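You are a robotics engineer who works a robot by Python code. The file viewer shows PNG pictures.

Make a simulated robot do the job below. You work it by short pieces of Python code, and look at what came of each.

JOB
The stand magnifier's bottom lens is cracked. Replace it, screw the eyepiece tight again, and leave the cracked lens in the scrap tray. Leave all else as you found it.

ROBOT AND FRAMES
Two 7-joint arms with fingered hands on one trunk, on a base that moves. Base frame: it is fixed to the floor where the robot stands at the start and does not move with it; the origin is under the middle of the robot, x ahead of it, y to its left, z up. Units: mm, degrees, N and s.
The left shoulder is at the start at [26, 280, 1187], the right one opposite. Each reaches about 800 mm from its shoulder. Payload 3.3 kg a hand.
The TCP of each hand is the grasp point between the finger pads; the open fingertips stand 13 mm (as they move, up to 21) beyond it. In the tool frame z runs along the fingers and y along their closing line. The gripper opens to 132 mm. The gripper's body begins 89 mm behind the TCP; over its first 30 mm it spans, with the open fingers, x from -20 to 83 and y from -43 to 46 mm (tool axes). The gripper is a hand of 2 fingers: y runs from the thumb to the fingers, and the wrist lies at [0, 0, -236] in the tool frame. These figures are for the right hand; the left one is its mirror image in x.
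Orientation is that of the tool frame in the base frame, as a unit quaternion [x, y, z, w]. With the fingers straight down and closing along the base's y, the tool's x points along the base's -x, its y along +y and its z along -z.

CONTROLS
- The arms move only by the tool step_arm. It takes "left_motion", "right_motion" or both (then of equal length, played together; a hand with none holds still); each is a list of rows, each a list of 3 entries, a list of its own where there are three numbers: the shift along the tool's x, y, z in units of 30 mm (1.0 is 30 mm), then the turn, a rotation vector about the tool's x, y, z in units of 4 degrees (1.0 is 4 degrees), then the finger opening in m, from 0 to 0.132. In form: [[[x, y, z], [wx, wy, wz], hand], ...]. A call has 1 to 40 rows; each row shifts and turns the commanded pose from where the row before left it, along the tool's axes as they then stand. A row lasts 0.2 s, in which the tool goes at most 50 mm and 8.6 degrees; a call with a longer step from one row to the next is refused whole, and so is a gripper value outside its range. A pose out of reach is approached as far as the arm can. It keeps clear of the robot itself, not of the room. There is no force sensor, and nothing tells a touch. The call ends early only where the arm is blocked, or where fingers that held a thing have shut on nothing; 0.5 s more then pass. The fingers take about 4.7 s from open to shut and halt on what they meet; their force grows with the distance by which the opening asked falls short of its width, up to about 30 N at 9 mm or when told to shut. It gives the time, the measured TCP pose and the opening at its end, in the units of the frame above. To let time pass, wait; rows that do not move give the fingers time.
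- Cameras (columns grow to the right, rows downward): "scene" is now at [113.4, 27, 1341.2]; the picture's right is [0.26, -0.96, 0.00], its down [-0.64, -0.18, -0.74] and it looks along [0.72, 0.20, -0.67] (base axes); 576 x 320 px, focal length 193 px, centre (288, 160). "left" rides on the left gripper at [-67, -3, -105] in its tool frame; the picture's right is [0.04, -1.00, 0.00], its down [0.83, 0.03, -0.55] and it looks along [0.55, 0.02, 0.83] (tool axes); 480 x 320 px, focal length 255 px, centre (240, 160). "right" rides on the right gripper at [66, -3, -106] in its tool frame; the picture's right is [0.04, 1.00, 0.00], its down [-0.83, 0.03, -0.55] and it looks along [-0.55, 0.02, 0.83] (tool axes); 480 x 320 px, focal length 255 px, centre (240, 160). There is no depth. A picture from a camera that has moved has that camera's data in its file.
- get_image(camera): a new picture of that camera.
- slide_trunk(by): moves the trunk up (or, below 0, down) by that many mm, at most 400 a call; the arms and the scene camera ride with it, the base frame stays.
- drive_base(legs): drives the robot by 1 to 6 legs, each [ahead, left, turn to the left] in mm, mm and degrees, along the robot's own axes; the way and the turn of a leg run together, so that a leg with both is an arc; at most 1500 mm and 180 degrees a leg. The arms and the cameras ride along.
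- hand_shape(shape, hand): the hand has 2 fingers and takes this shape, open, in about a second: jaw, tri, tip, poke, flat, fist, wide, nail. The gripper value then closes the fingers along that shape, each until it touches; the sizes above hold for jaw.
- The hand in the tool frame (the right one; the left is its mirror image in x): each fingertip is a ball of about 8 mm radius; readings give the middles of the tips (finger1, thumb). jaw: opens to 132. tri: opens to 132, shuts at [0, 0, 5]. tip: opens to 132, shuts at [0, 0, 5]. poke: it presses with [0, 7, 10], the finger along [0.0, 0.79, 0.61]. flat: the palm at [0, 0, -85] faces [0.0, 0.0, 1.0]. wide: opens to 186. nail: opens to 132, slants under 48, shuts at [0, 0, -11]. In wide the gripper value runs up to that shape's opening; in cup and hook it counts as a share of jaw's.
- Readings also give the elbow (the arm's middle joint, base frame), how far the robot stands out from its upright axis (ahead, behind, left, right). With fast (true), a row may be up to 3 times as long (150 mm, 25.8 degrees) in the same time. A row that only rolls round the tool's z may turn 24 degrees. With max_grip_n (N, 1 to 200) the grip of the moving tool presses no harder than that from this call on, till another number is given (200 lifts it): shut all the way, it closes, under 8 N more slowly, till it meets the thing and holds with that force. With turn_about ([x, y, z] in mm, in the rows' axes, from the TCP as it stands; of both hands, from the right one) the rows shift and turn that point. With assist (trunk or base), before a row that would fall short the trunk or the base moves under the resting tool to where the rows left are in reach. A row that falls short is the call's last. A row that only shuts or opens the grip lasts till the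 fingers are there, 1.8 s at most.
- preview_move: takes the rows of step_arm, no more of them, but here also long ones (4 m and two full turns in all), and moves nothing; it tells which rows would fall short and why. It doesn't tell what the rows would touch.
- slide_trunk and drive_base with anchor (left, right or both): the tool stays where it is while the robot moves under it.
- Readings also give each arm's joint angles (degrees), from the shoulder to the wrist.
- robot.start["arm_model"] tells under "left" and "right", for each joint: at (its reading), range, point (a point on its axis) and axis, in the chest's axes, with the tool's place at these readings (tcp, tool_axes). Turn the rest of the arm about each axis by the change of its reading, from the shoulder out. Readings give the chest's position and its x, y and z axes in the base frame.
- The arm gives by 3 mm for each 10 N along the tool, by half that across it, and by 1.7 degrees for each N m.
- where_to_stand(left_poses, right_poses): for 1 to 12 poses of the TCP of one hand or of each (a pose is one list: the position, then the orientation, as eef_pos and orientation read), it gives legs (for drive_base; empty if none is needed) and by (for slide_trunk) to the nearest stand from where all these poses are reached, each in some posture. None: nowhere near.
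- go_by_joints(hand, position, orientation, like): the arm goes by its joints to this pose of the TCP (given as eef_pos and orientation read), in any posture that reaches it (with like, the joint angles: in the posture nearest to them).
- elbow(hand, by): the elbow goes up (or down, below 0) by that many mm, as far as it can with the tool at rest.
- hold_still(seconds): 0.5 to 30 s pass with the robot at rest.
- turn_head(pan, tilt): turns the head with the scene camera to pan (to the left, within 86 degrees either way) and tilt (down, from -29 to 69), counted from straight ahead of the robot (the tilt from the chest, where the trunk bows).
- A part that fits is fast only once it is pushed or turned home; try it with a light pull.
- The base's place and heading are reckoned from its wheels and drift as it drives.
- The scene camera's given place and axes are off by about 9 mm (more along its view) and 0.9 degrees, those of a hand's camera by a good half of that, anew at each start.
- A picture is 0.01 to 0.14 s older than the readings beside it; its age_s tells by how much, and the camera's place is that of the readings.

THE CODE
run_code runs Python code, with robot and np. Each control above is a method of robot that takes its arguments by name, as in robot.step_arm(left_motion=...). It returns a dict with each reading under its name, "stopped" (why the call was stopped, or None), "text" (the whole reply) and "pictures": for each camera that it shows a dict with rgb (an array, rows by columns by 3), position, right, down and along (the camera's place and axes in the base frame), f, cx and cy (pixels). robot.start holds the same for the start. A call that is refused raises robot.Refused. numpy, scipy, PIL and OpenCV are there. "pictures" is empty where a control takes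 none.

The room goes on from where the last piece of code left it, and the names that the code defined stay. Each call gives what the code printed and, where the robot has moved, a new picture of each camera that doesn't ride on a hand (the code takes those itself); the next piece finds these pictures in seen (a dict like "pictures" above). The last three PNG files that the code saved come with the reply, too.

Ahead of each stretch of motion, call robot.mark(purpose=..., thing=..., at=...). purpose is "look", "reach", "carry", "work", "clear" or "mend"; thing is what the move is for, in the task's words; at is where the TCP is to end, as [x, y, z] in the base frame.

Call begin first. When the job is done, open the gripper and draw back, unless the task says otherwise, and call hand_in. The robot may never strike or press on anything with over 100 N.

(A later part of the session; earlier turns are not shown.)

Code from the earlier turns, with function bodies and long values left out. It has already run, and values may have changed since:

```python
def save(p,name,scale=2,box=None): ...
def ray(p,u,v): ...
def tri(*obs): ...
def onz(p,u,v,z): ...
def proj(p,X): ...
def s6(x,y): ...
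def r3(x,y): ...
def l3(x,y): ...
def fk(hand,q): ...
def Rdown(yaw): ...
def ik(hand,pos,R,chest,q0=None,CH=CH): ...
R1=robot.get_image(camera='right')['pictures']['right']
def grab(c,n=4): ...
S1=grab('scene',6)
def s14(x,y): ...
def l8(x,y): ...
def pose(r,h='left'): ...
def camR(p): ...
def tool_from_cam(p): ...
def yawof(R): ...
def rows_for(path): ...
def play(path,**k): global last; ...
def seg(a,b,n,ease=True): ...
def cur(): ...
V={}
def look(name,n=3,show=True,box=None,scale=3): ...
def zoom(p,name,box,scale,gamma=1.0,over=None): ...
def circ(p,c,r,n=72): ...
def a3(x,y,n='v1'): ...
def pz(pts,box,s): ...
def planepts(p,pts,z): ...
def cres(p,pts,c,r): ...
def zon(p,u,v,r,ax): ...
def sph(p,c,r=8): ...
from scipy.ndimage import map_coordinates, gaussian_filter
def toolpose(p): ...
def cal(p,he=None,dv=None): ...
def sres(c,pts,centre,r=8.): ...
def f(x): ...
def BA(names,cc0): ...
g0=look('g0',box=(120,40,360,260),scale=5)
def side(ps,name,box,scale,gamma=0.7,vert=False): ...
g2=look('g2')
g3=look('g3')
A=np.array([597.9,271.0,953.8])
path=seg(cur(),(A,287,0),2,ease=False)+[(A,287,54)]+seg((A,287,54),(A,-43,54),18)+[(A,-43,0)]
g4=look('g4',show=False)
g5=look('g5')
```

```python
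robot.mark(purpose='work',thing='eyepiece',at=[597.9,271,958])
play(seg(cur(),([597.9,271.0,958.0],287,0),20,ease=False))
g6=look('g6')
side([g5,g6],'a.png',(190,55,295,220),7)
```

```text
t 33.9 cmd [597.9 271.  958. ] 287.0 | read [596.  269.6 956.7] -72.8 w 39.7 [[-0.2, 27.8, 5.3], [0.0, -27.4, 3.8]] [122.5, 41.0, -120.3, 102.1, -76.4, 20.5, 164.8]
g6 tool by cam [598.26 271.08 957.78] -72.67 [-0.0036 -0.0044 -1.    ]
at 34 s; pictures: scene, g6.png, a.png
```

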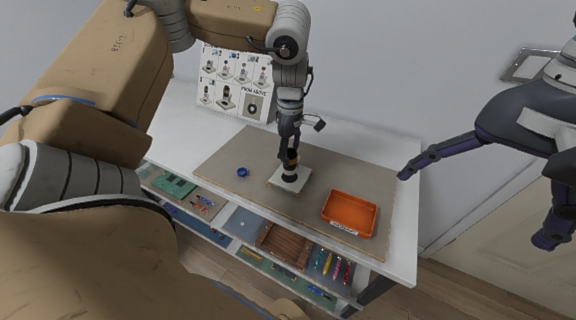

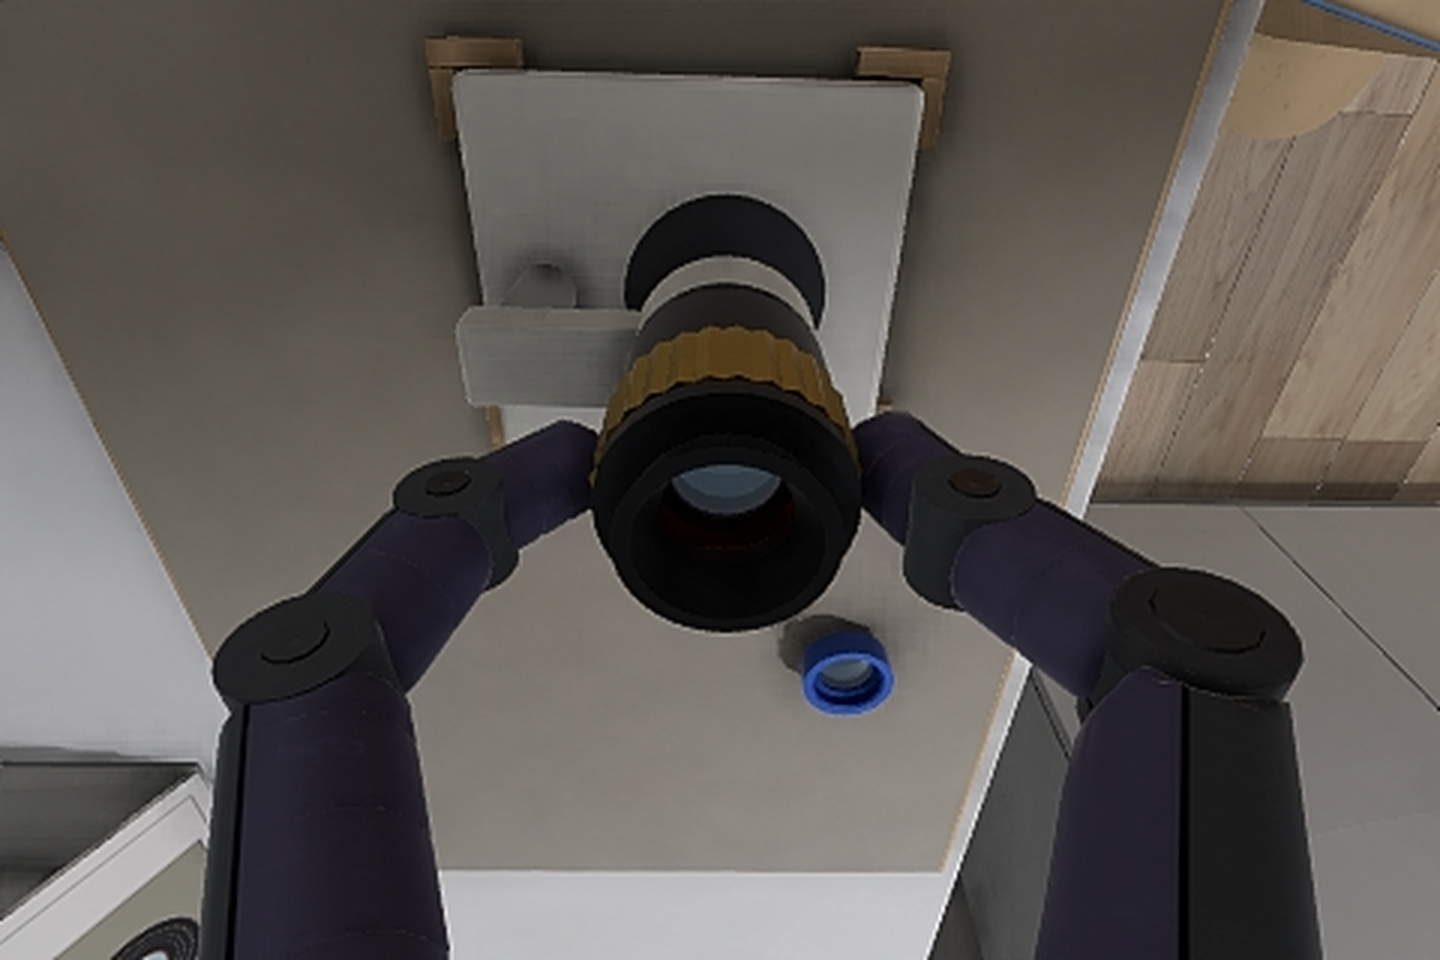

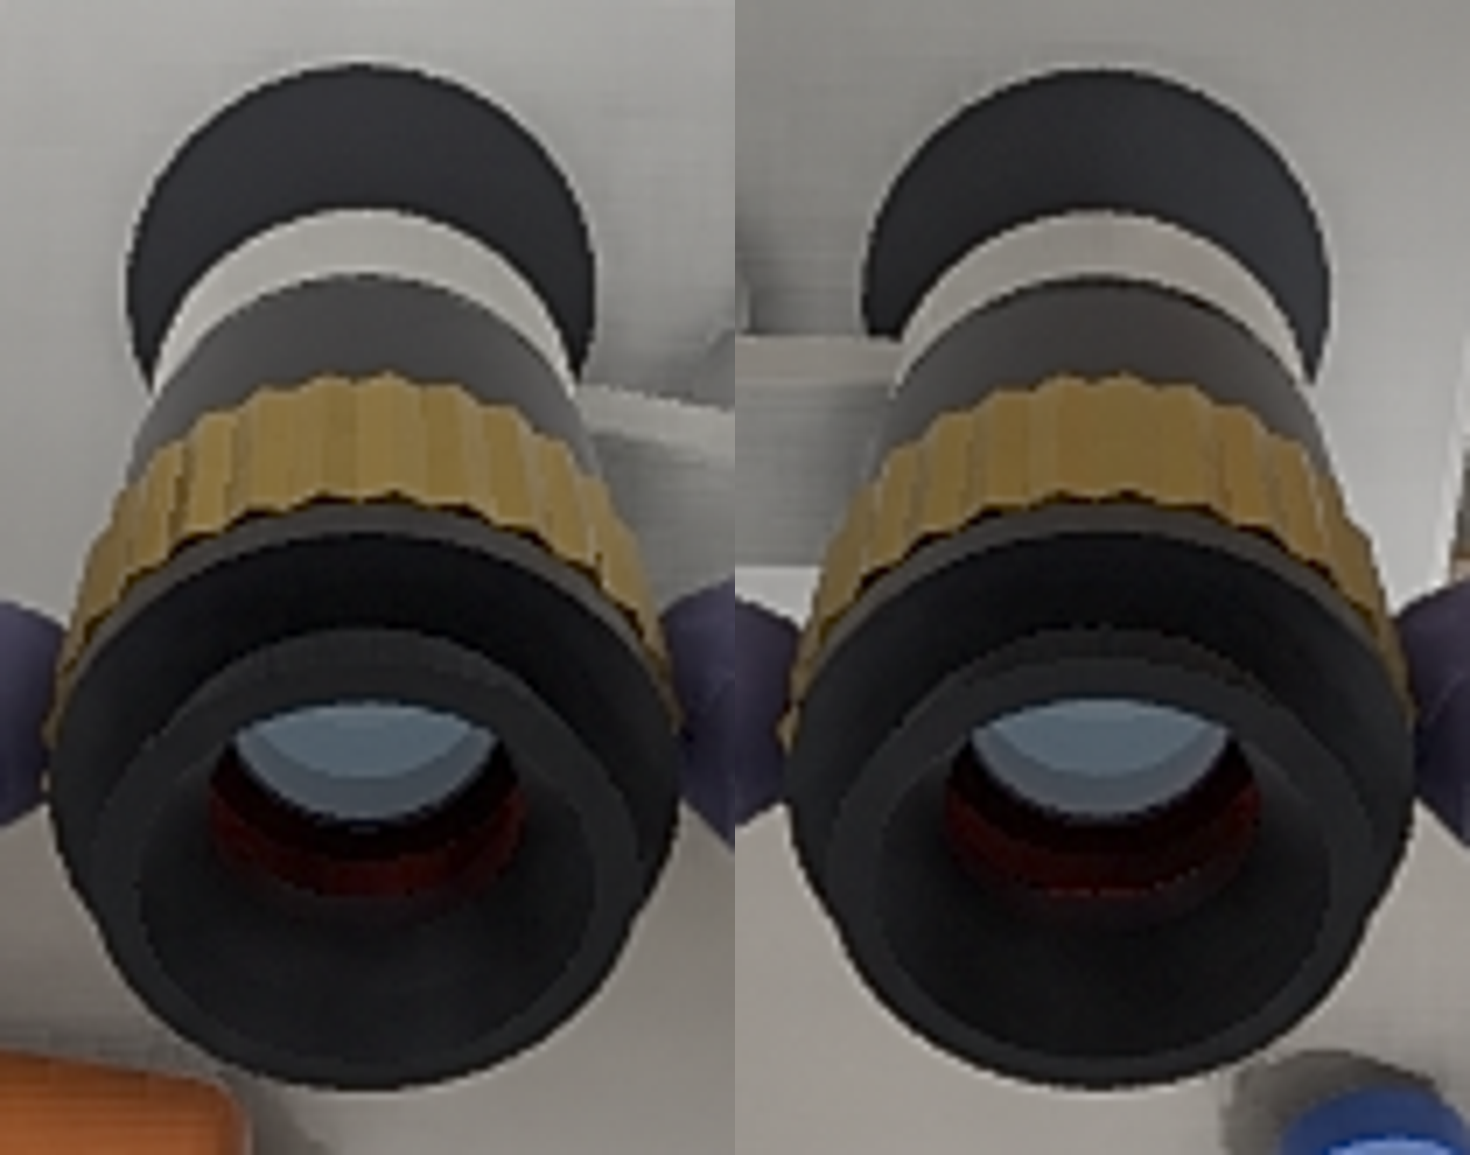

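```python
def edge_line(p,a,b,half=3.0,n=12,chan=None):
    a=np.array(a,float);b=np.array(b,float);t=(b-a)/np.linalg.norm(b-a);nn=np.array([-t[1],t[0]])
    I=np.asarray(p['rgb'],float);ss=np.arange(-half,half+.01,.1);out=[]
    for s in np.linspace(0,1,n):
        q=a+(b-a)*s;P_=q[None]+ss[:,None]*nn[None]
        pr=np.stack([map_coordinates(gaussian_filter(I[...,k],0.6),[P_[:,1]-.5,P_[:,0]-.5],order=3) for k in range(3)],1)
        g=np.linalg.norm(np.gradient(pr,axis=0),axis=1) if chan is None else np.abs(np.gradient(pr@np.array(chan)))
        out.append(P_[np.argmax(g)])
    return np.array(out)
E={'g2':dict(bl=[(437,130),(470,290)],br=[(903,140),(890,350)],kl=[(404,75),(419,150)],kr=[(931,38),(924,120)]),
'g3':dict(bl=[(450,110),(478,280)],br=[(916,150),(888,350)],kl=[(423,42),(435,120)],kr=[(951,48),(940,130)]),
'g6':dict(bl=[(457,110),(482,280)],br=[(914,155),(886,350)],kl=[(427,48),(438,128)],kr=[(950,58),(938,138)])}
for n,e in E.items():
    c=cal(V[n]);out=[]
    for k,z in [('b',863),('k',857)]:
        ch=None if k=='b' else [1,0,-1]
        Lp=planepts(c,edge_line(c,*np.array(e[k+'l'])/3,chan=ch),z)[0];Rp=planepts(c,edge_line(c,*np.array(e[k+'r'])/3,chan=ch),z)[0]
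        u=np.array([np.cos(.262),np.sin(.262),0]);w=np.median(Lp@u)-np.median(Rp@u)
        out.append(w/(c['position'][2]-z))
    print(n,c['t'].round(1),'cam over base',round(110/out[0],2),'over blocks',round(126/out[1],2))
side([V['g2'],V['g3'],g6],'a.png',(125,0,325,60),7,vert=True)
```

```text
g2 [596.6 270.6 953.7] cam over base 197.1 over blocks 207.31
g3 [598.  272.2 955.3] cam over base 197.37 over blocks 209.02
g6 [597.1 270.3 957.2] cam over base 198.72 over blocks 210.31
at 34 s; pictures: a.png
```

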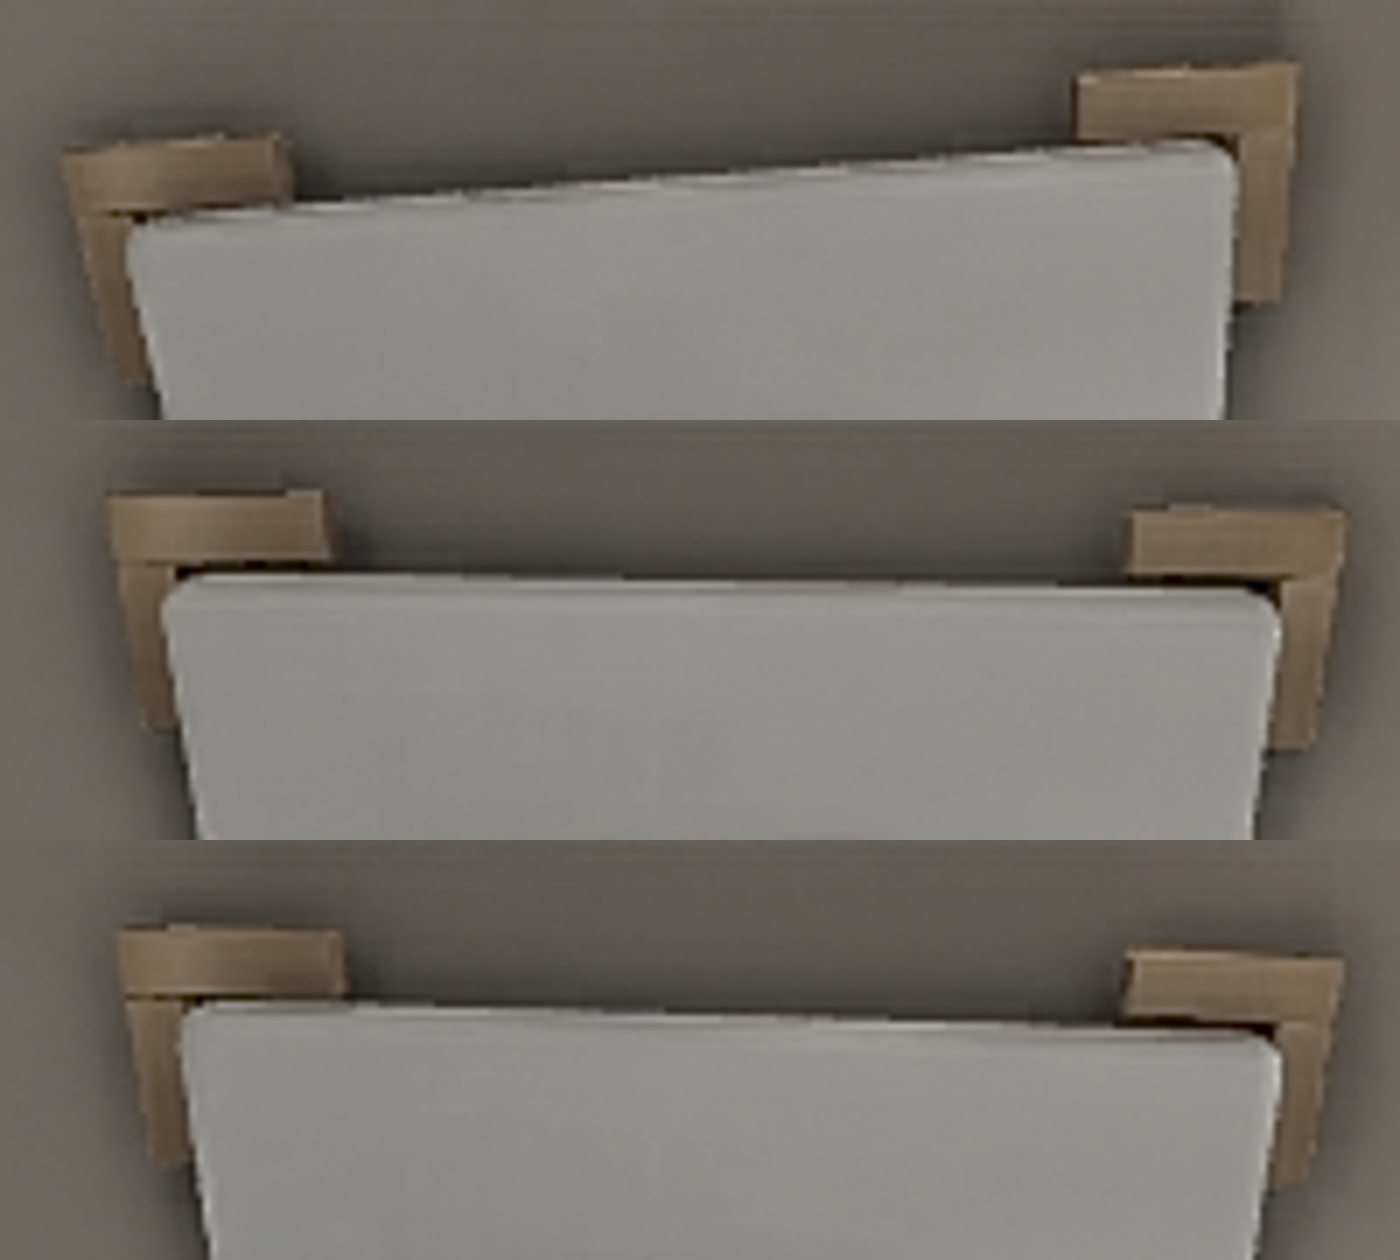

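```python
robot.mark(purpose='work',thing='eyepiece',at=[597.9,271,958.5])
A=np.array([597.9,271.0,954.6])
path=seg(cur(),(A,287,0),2,ease=False)+[(A,287,54)]+seg((A,287,54),(A,-43,54),18)+[(A,-43,0)]
play(path)
g7=look('g7',show=False)
play(seg(cur(),([597.9,271.0,958.5],77,0),15,ease=False))
g8=look('g8')
side([g7,g8],'a.png',(190,55,295,220),7)
```

```text
t 40.3 cmd [597.9 271.  954.6] -43 | read [596.7 270.7 957.4] -43.2 w 40.3 [[-0.2, 27.8, 5.3], [0.0, -27.4, 3.8]] [128.6, 38.4, -131.0, 103.8, -67.4, 23.6, -163.1]
g7 tool by cam [597.46 269.73 957.07] -43.11 [-0.0033 -0.006  -1.    ]
t 43.7 cmd [597.9 271.  958.5] 77.0 | read [597.5 270.7 958.3] 76.8 w 40.2 [[-0.2, 27.8, 5.3], [0.0, -27.4, 3.8]] [123.8, 40.8, -122.0, 102.6, -75.2, 21.1, -45.1]
g8 tool by cam [597.47 269.48 957.86] 77.07 [-0.0032 -0.0032 -1.    ]
at 44 s; pictures: scene, g8.png, a.png
```

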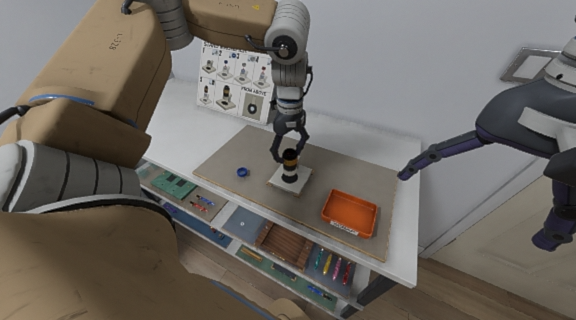

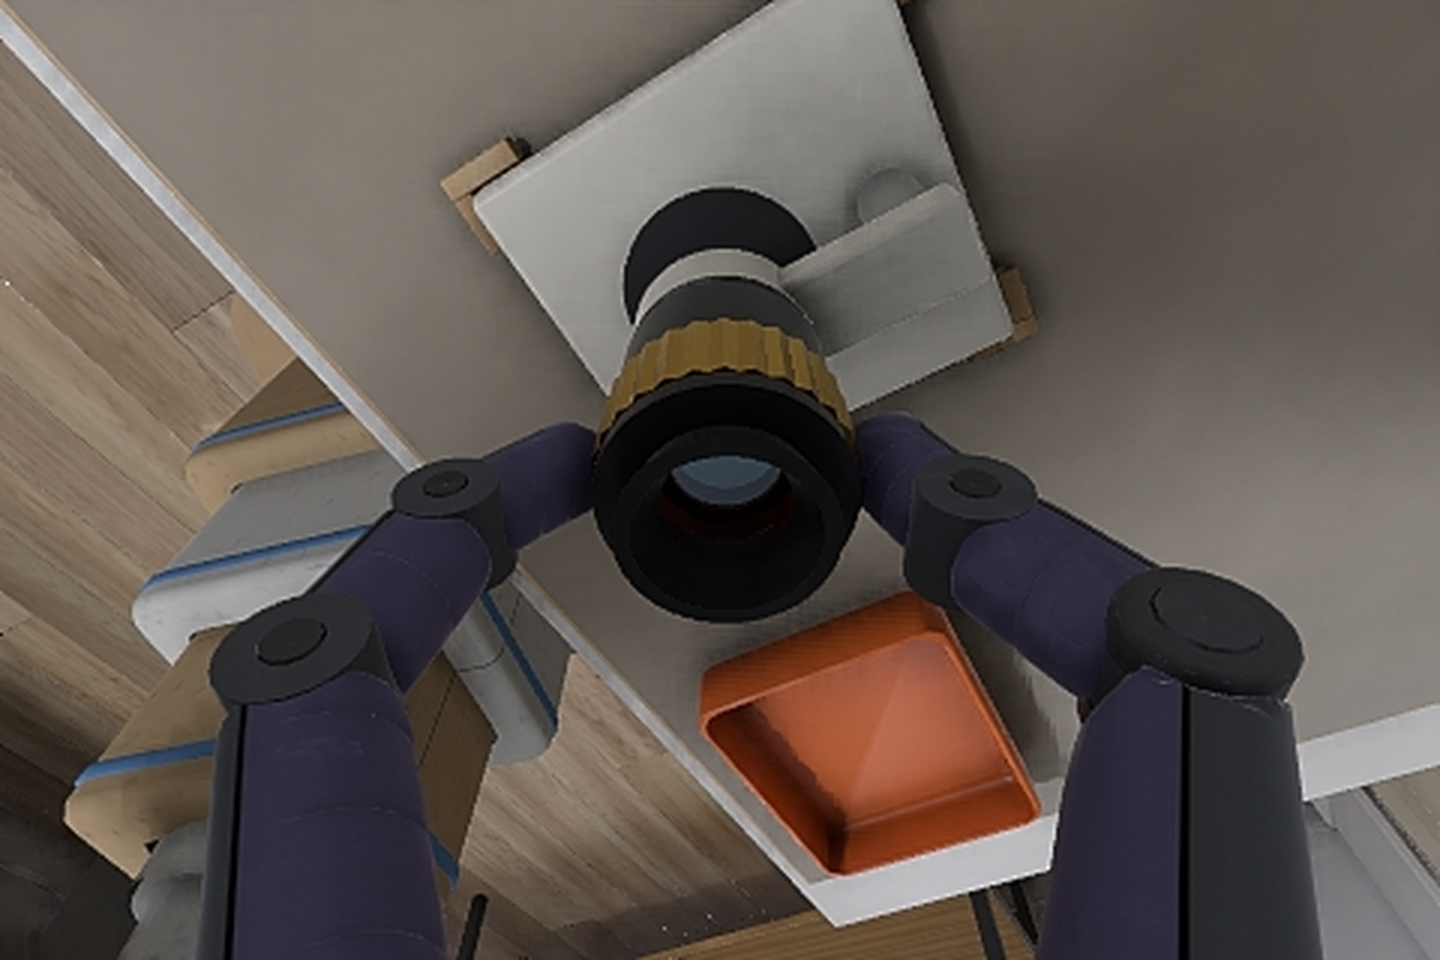

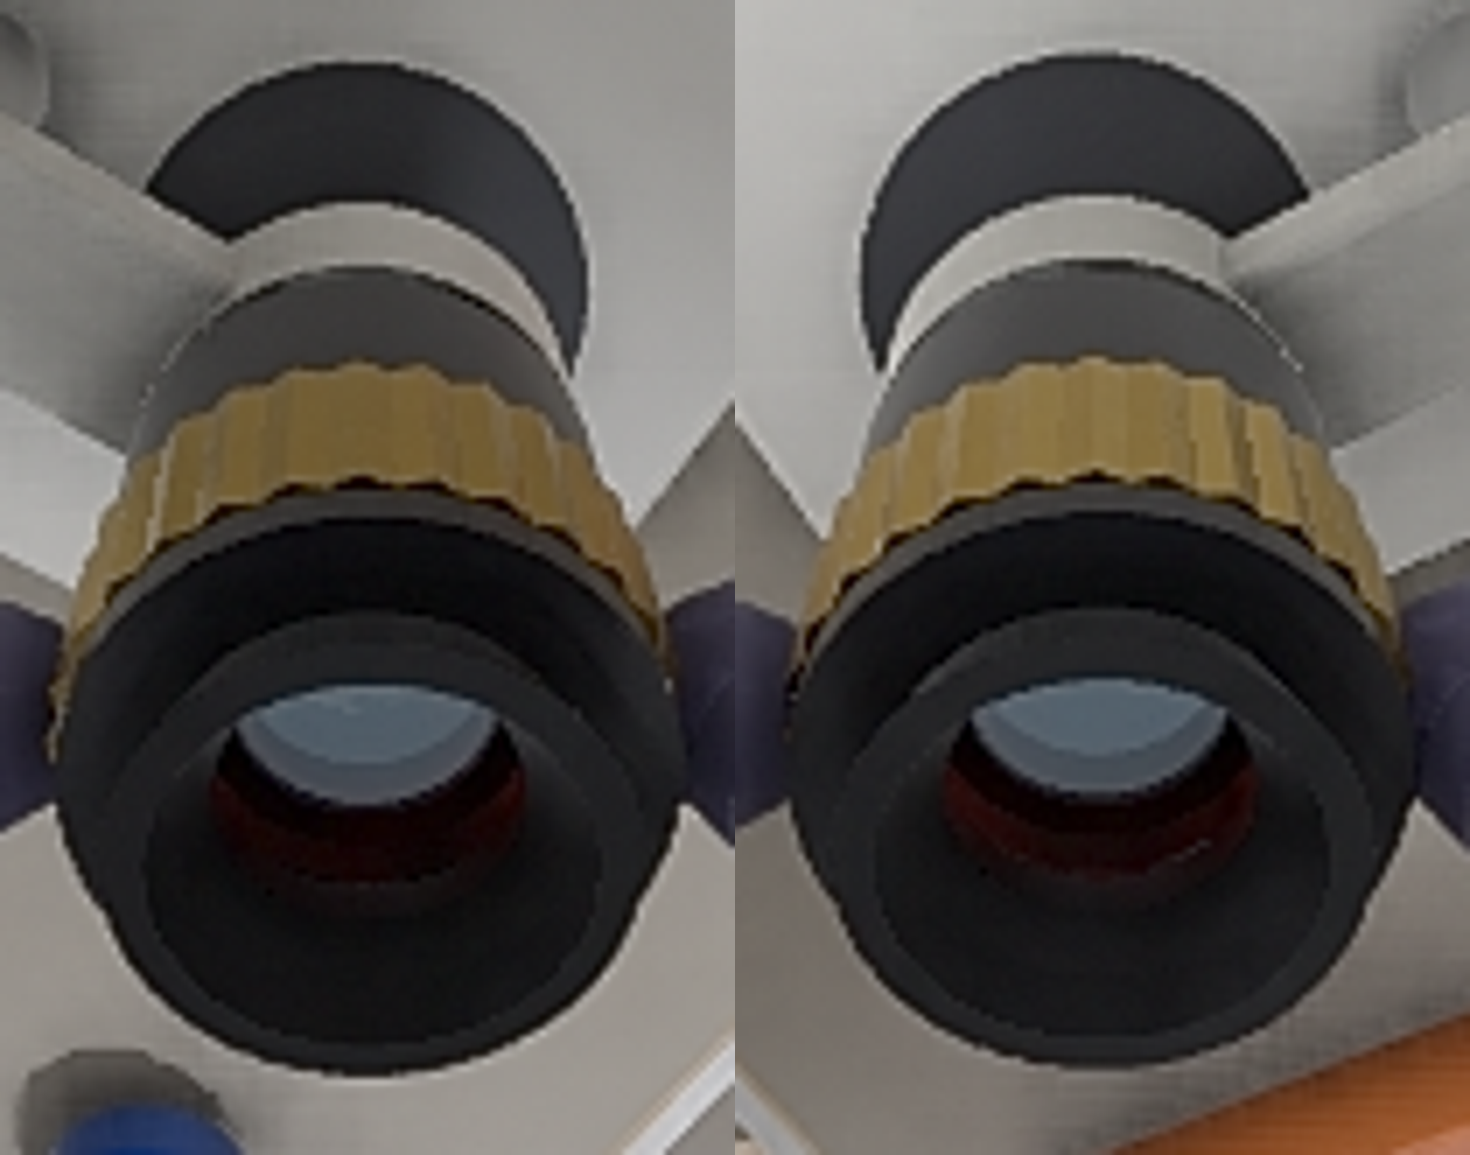

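```python
robot.mark(purpose='work',thing='eyepiece',at=[597.9,271,962.5])
play(seg(cur(),([597.9,271.0,962.5],165,0),11,ease=False))
g9=look('g9')
side([g8,g9],'a.png',(190,55,295,220),7)
```

```text
t 46.3 cmd [597.9 271.  962.5] 165.0 | read [597.4 270.5 961.3] 165.1 w 40.2 [[-0.2, 27.8, 5.3], [0.0, -27.4, 3.8]] [126.1, 39.8, -125.1, 102.8, -73.0, 22.6, 43.7]
g9 tool by cam [600.45 270.04 961.37] 165.23 [-0.0032 -0.0037 -1.    ]
at 46 s; pictures: scene, g9.png, a.png
```

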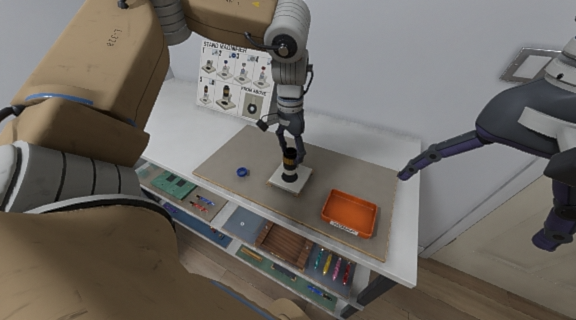

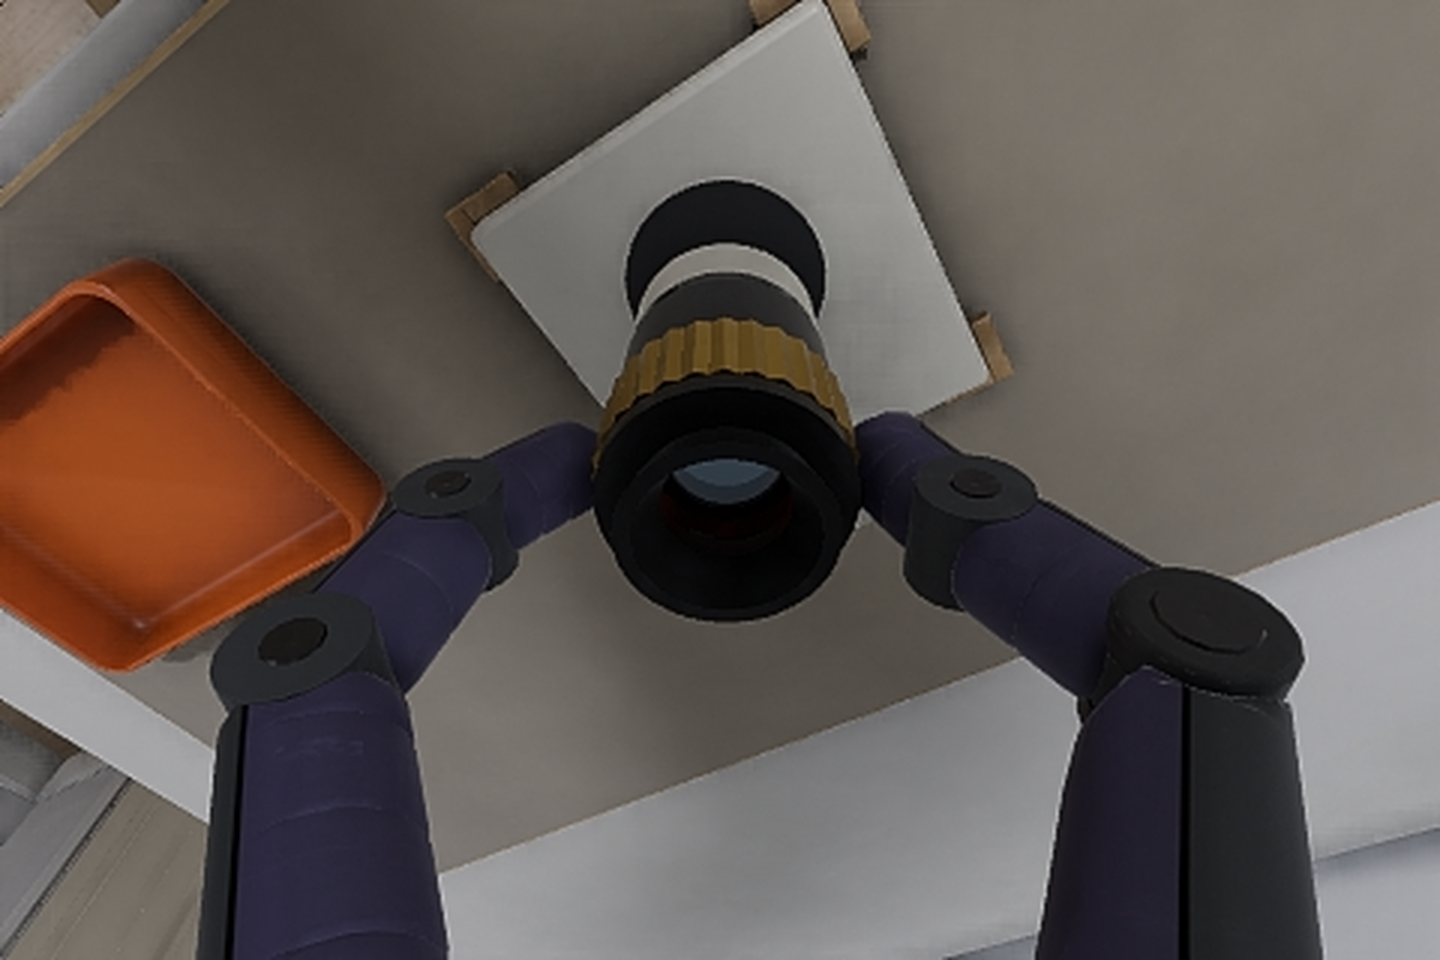

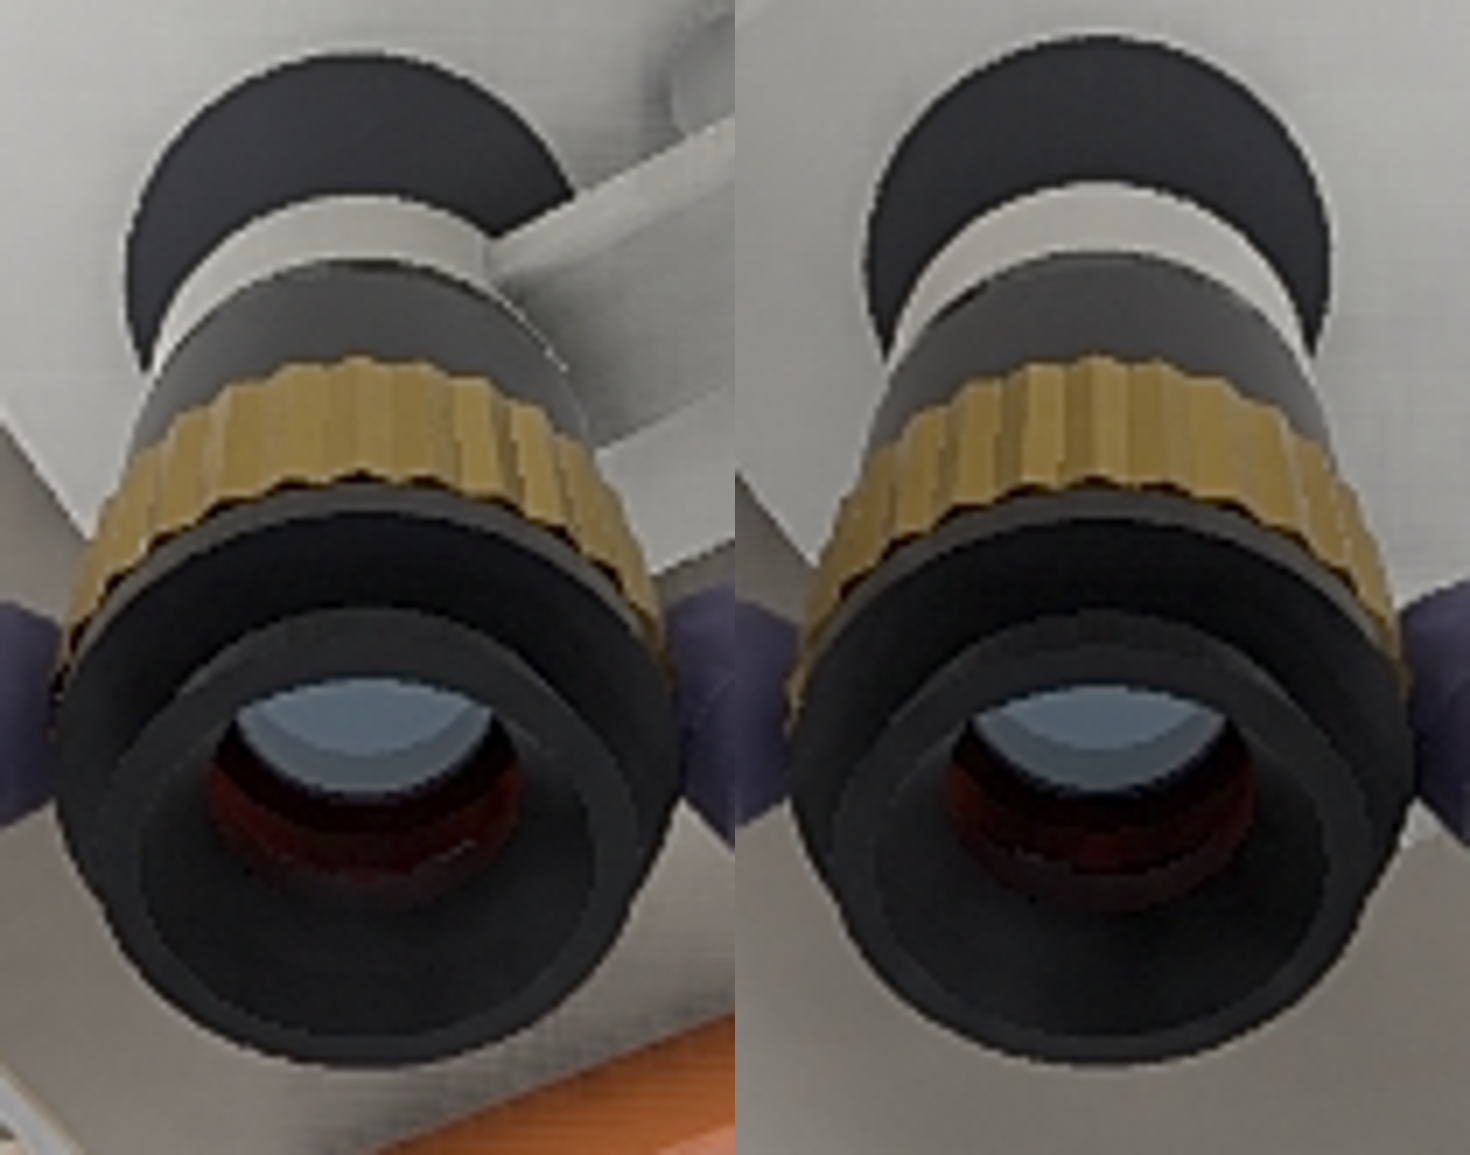

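```python
robot.mark(purpose='carry',thing='eyepiece',at=[597.9,271,968])
play(seg(cur(),([597.9,271.0,968],180,0),4,ease=False))
g10=look('g10')
side([g9,g10],'a.png',(190,50,295,220),7)
```

```text
t 47.7 cmd [597.9 271.  968. ] 180.0 | read [597.6 269.9 966.7] 179.8 w 40.2 [[-0.2, 27.8, 5.3], [0.0, -27.4, 3.8]] [125.5, 40.2, -122.6, 102.4, -75.4, 22.7, 57.9]
g10 tool by cam [599.02 268.85 966.67] 179.93 [-0.0035 -0.0016 -1.    ]
at 48 s; pictures: scene, g10.png, a.png
```

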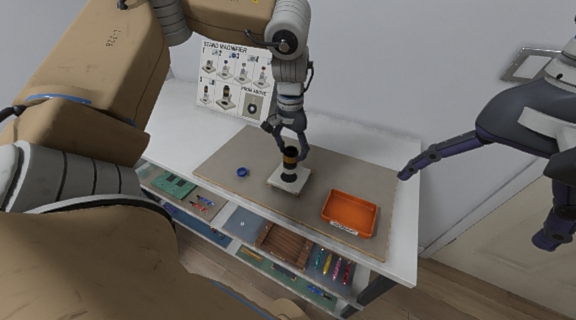

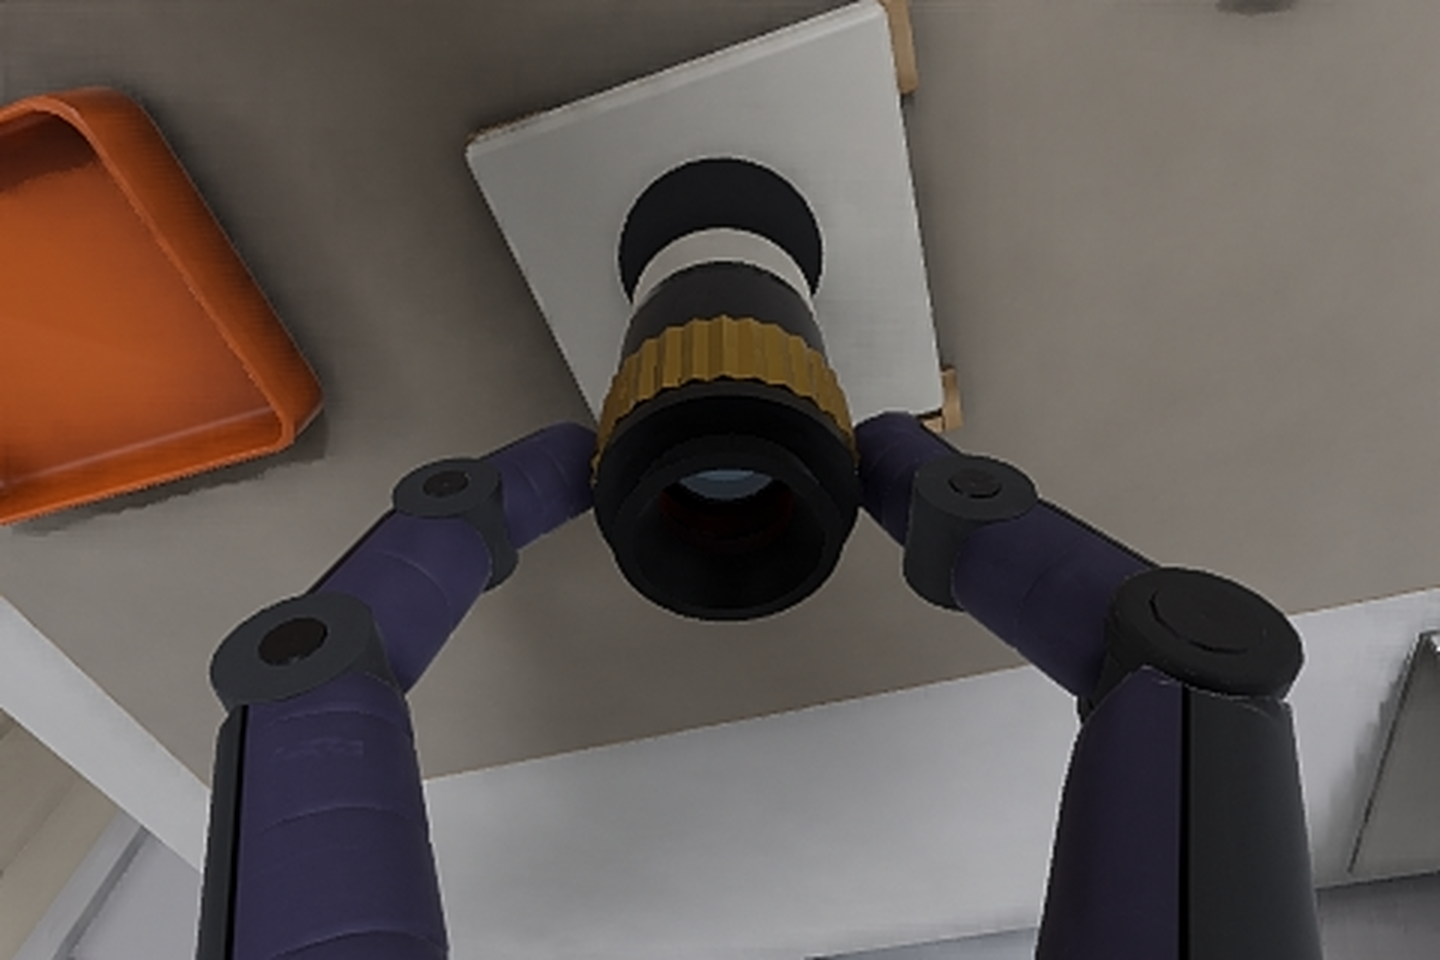

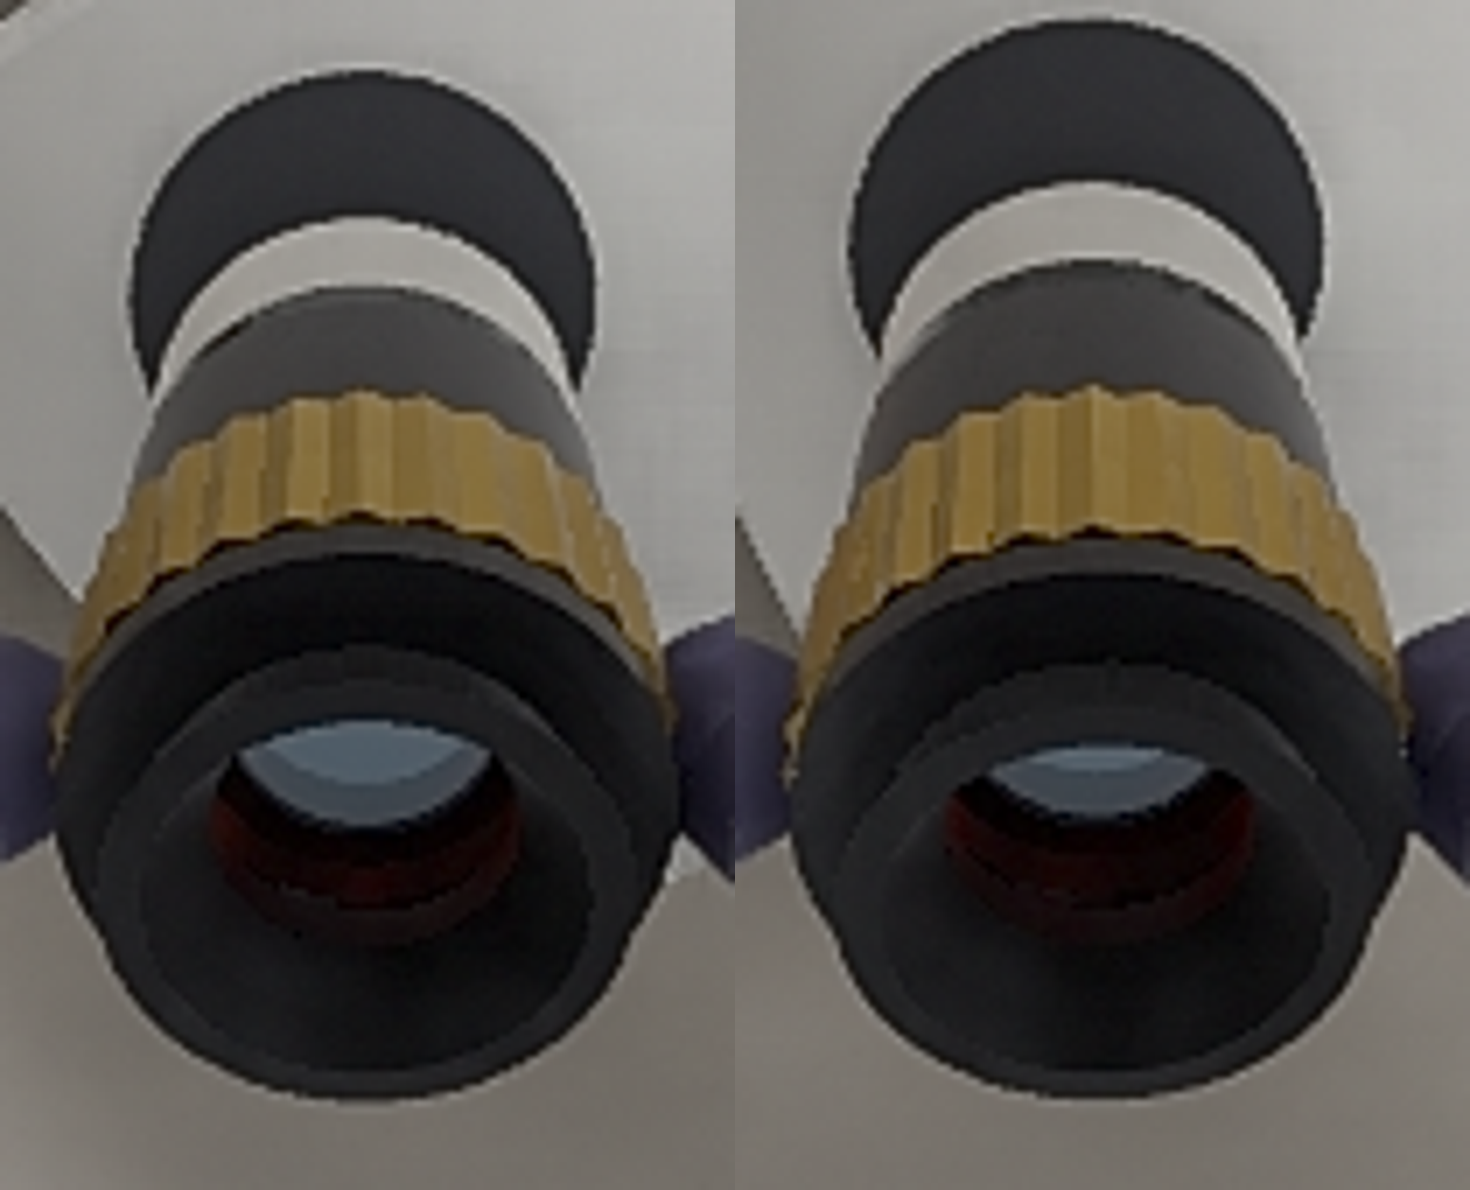

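```python
# rest corners from g2, g1, g5
for n,pts in dict(g2=dict(FR=(429,98),NR=(906,60)),g1=dict(NL=(472,327),FR=(1039,196)),g5=dict(NL=(574,41),FL=(1031,141)),g0=dict(FL=(416,318),NR=(982,230)),g8=dict(NL=(470,200),FR=(1016,334)),g9=dict(NR=(469,232),FL=(992,380))).items():
    c=cal(V[n]);print(n,{k:onz(c,u/3,v/3,863) for k,(u,v) in pts.items()})
S3=grab('scene',4);R3=grab('right',4)
side([S1,S3],'a.png',(260,140,320,205),12,0.9)
side([R1,R3],'b.png',(400,45,480,160),8,0.9)
zoom(g10,'c.png',(140,0,335,155),7,0.8)
```

```text
g2 {'FR': array([672.7, 236.4, 863. ]), 'NR': array([565.3, 209. , 863. ])}
g1 {'NL': array([539.3, 309.8, 863. ]), 'FR': array([672.3, 236.7, 863. ])}
g5 {'NL': array([540.3, 309.5, 863. ]), 'FL': array([647.9, 336.5, 863. ])}
g0 {'FL': array([648.8, 335.8, 863. ]), 'NR': array([565.5, 209.6, 863. ])}
g8 {'NL': array([540. , 309.4, 863. ]), 'FR': array([672.7, 235.2, 863. ])}
g9 {'NR': array([565.1, 208.6, 863. ]), 'FL': array([649.7, 337. , 863. ])}
at 48 s; pictures: a.png, b.png, c.png
```

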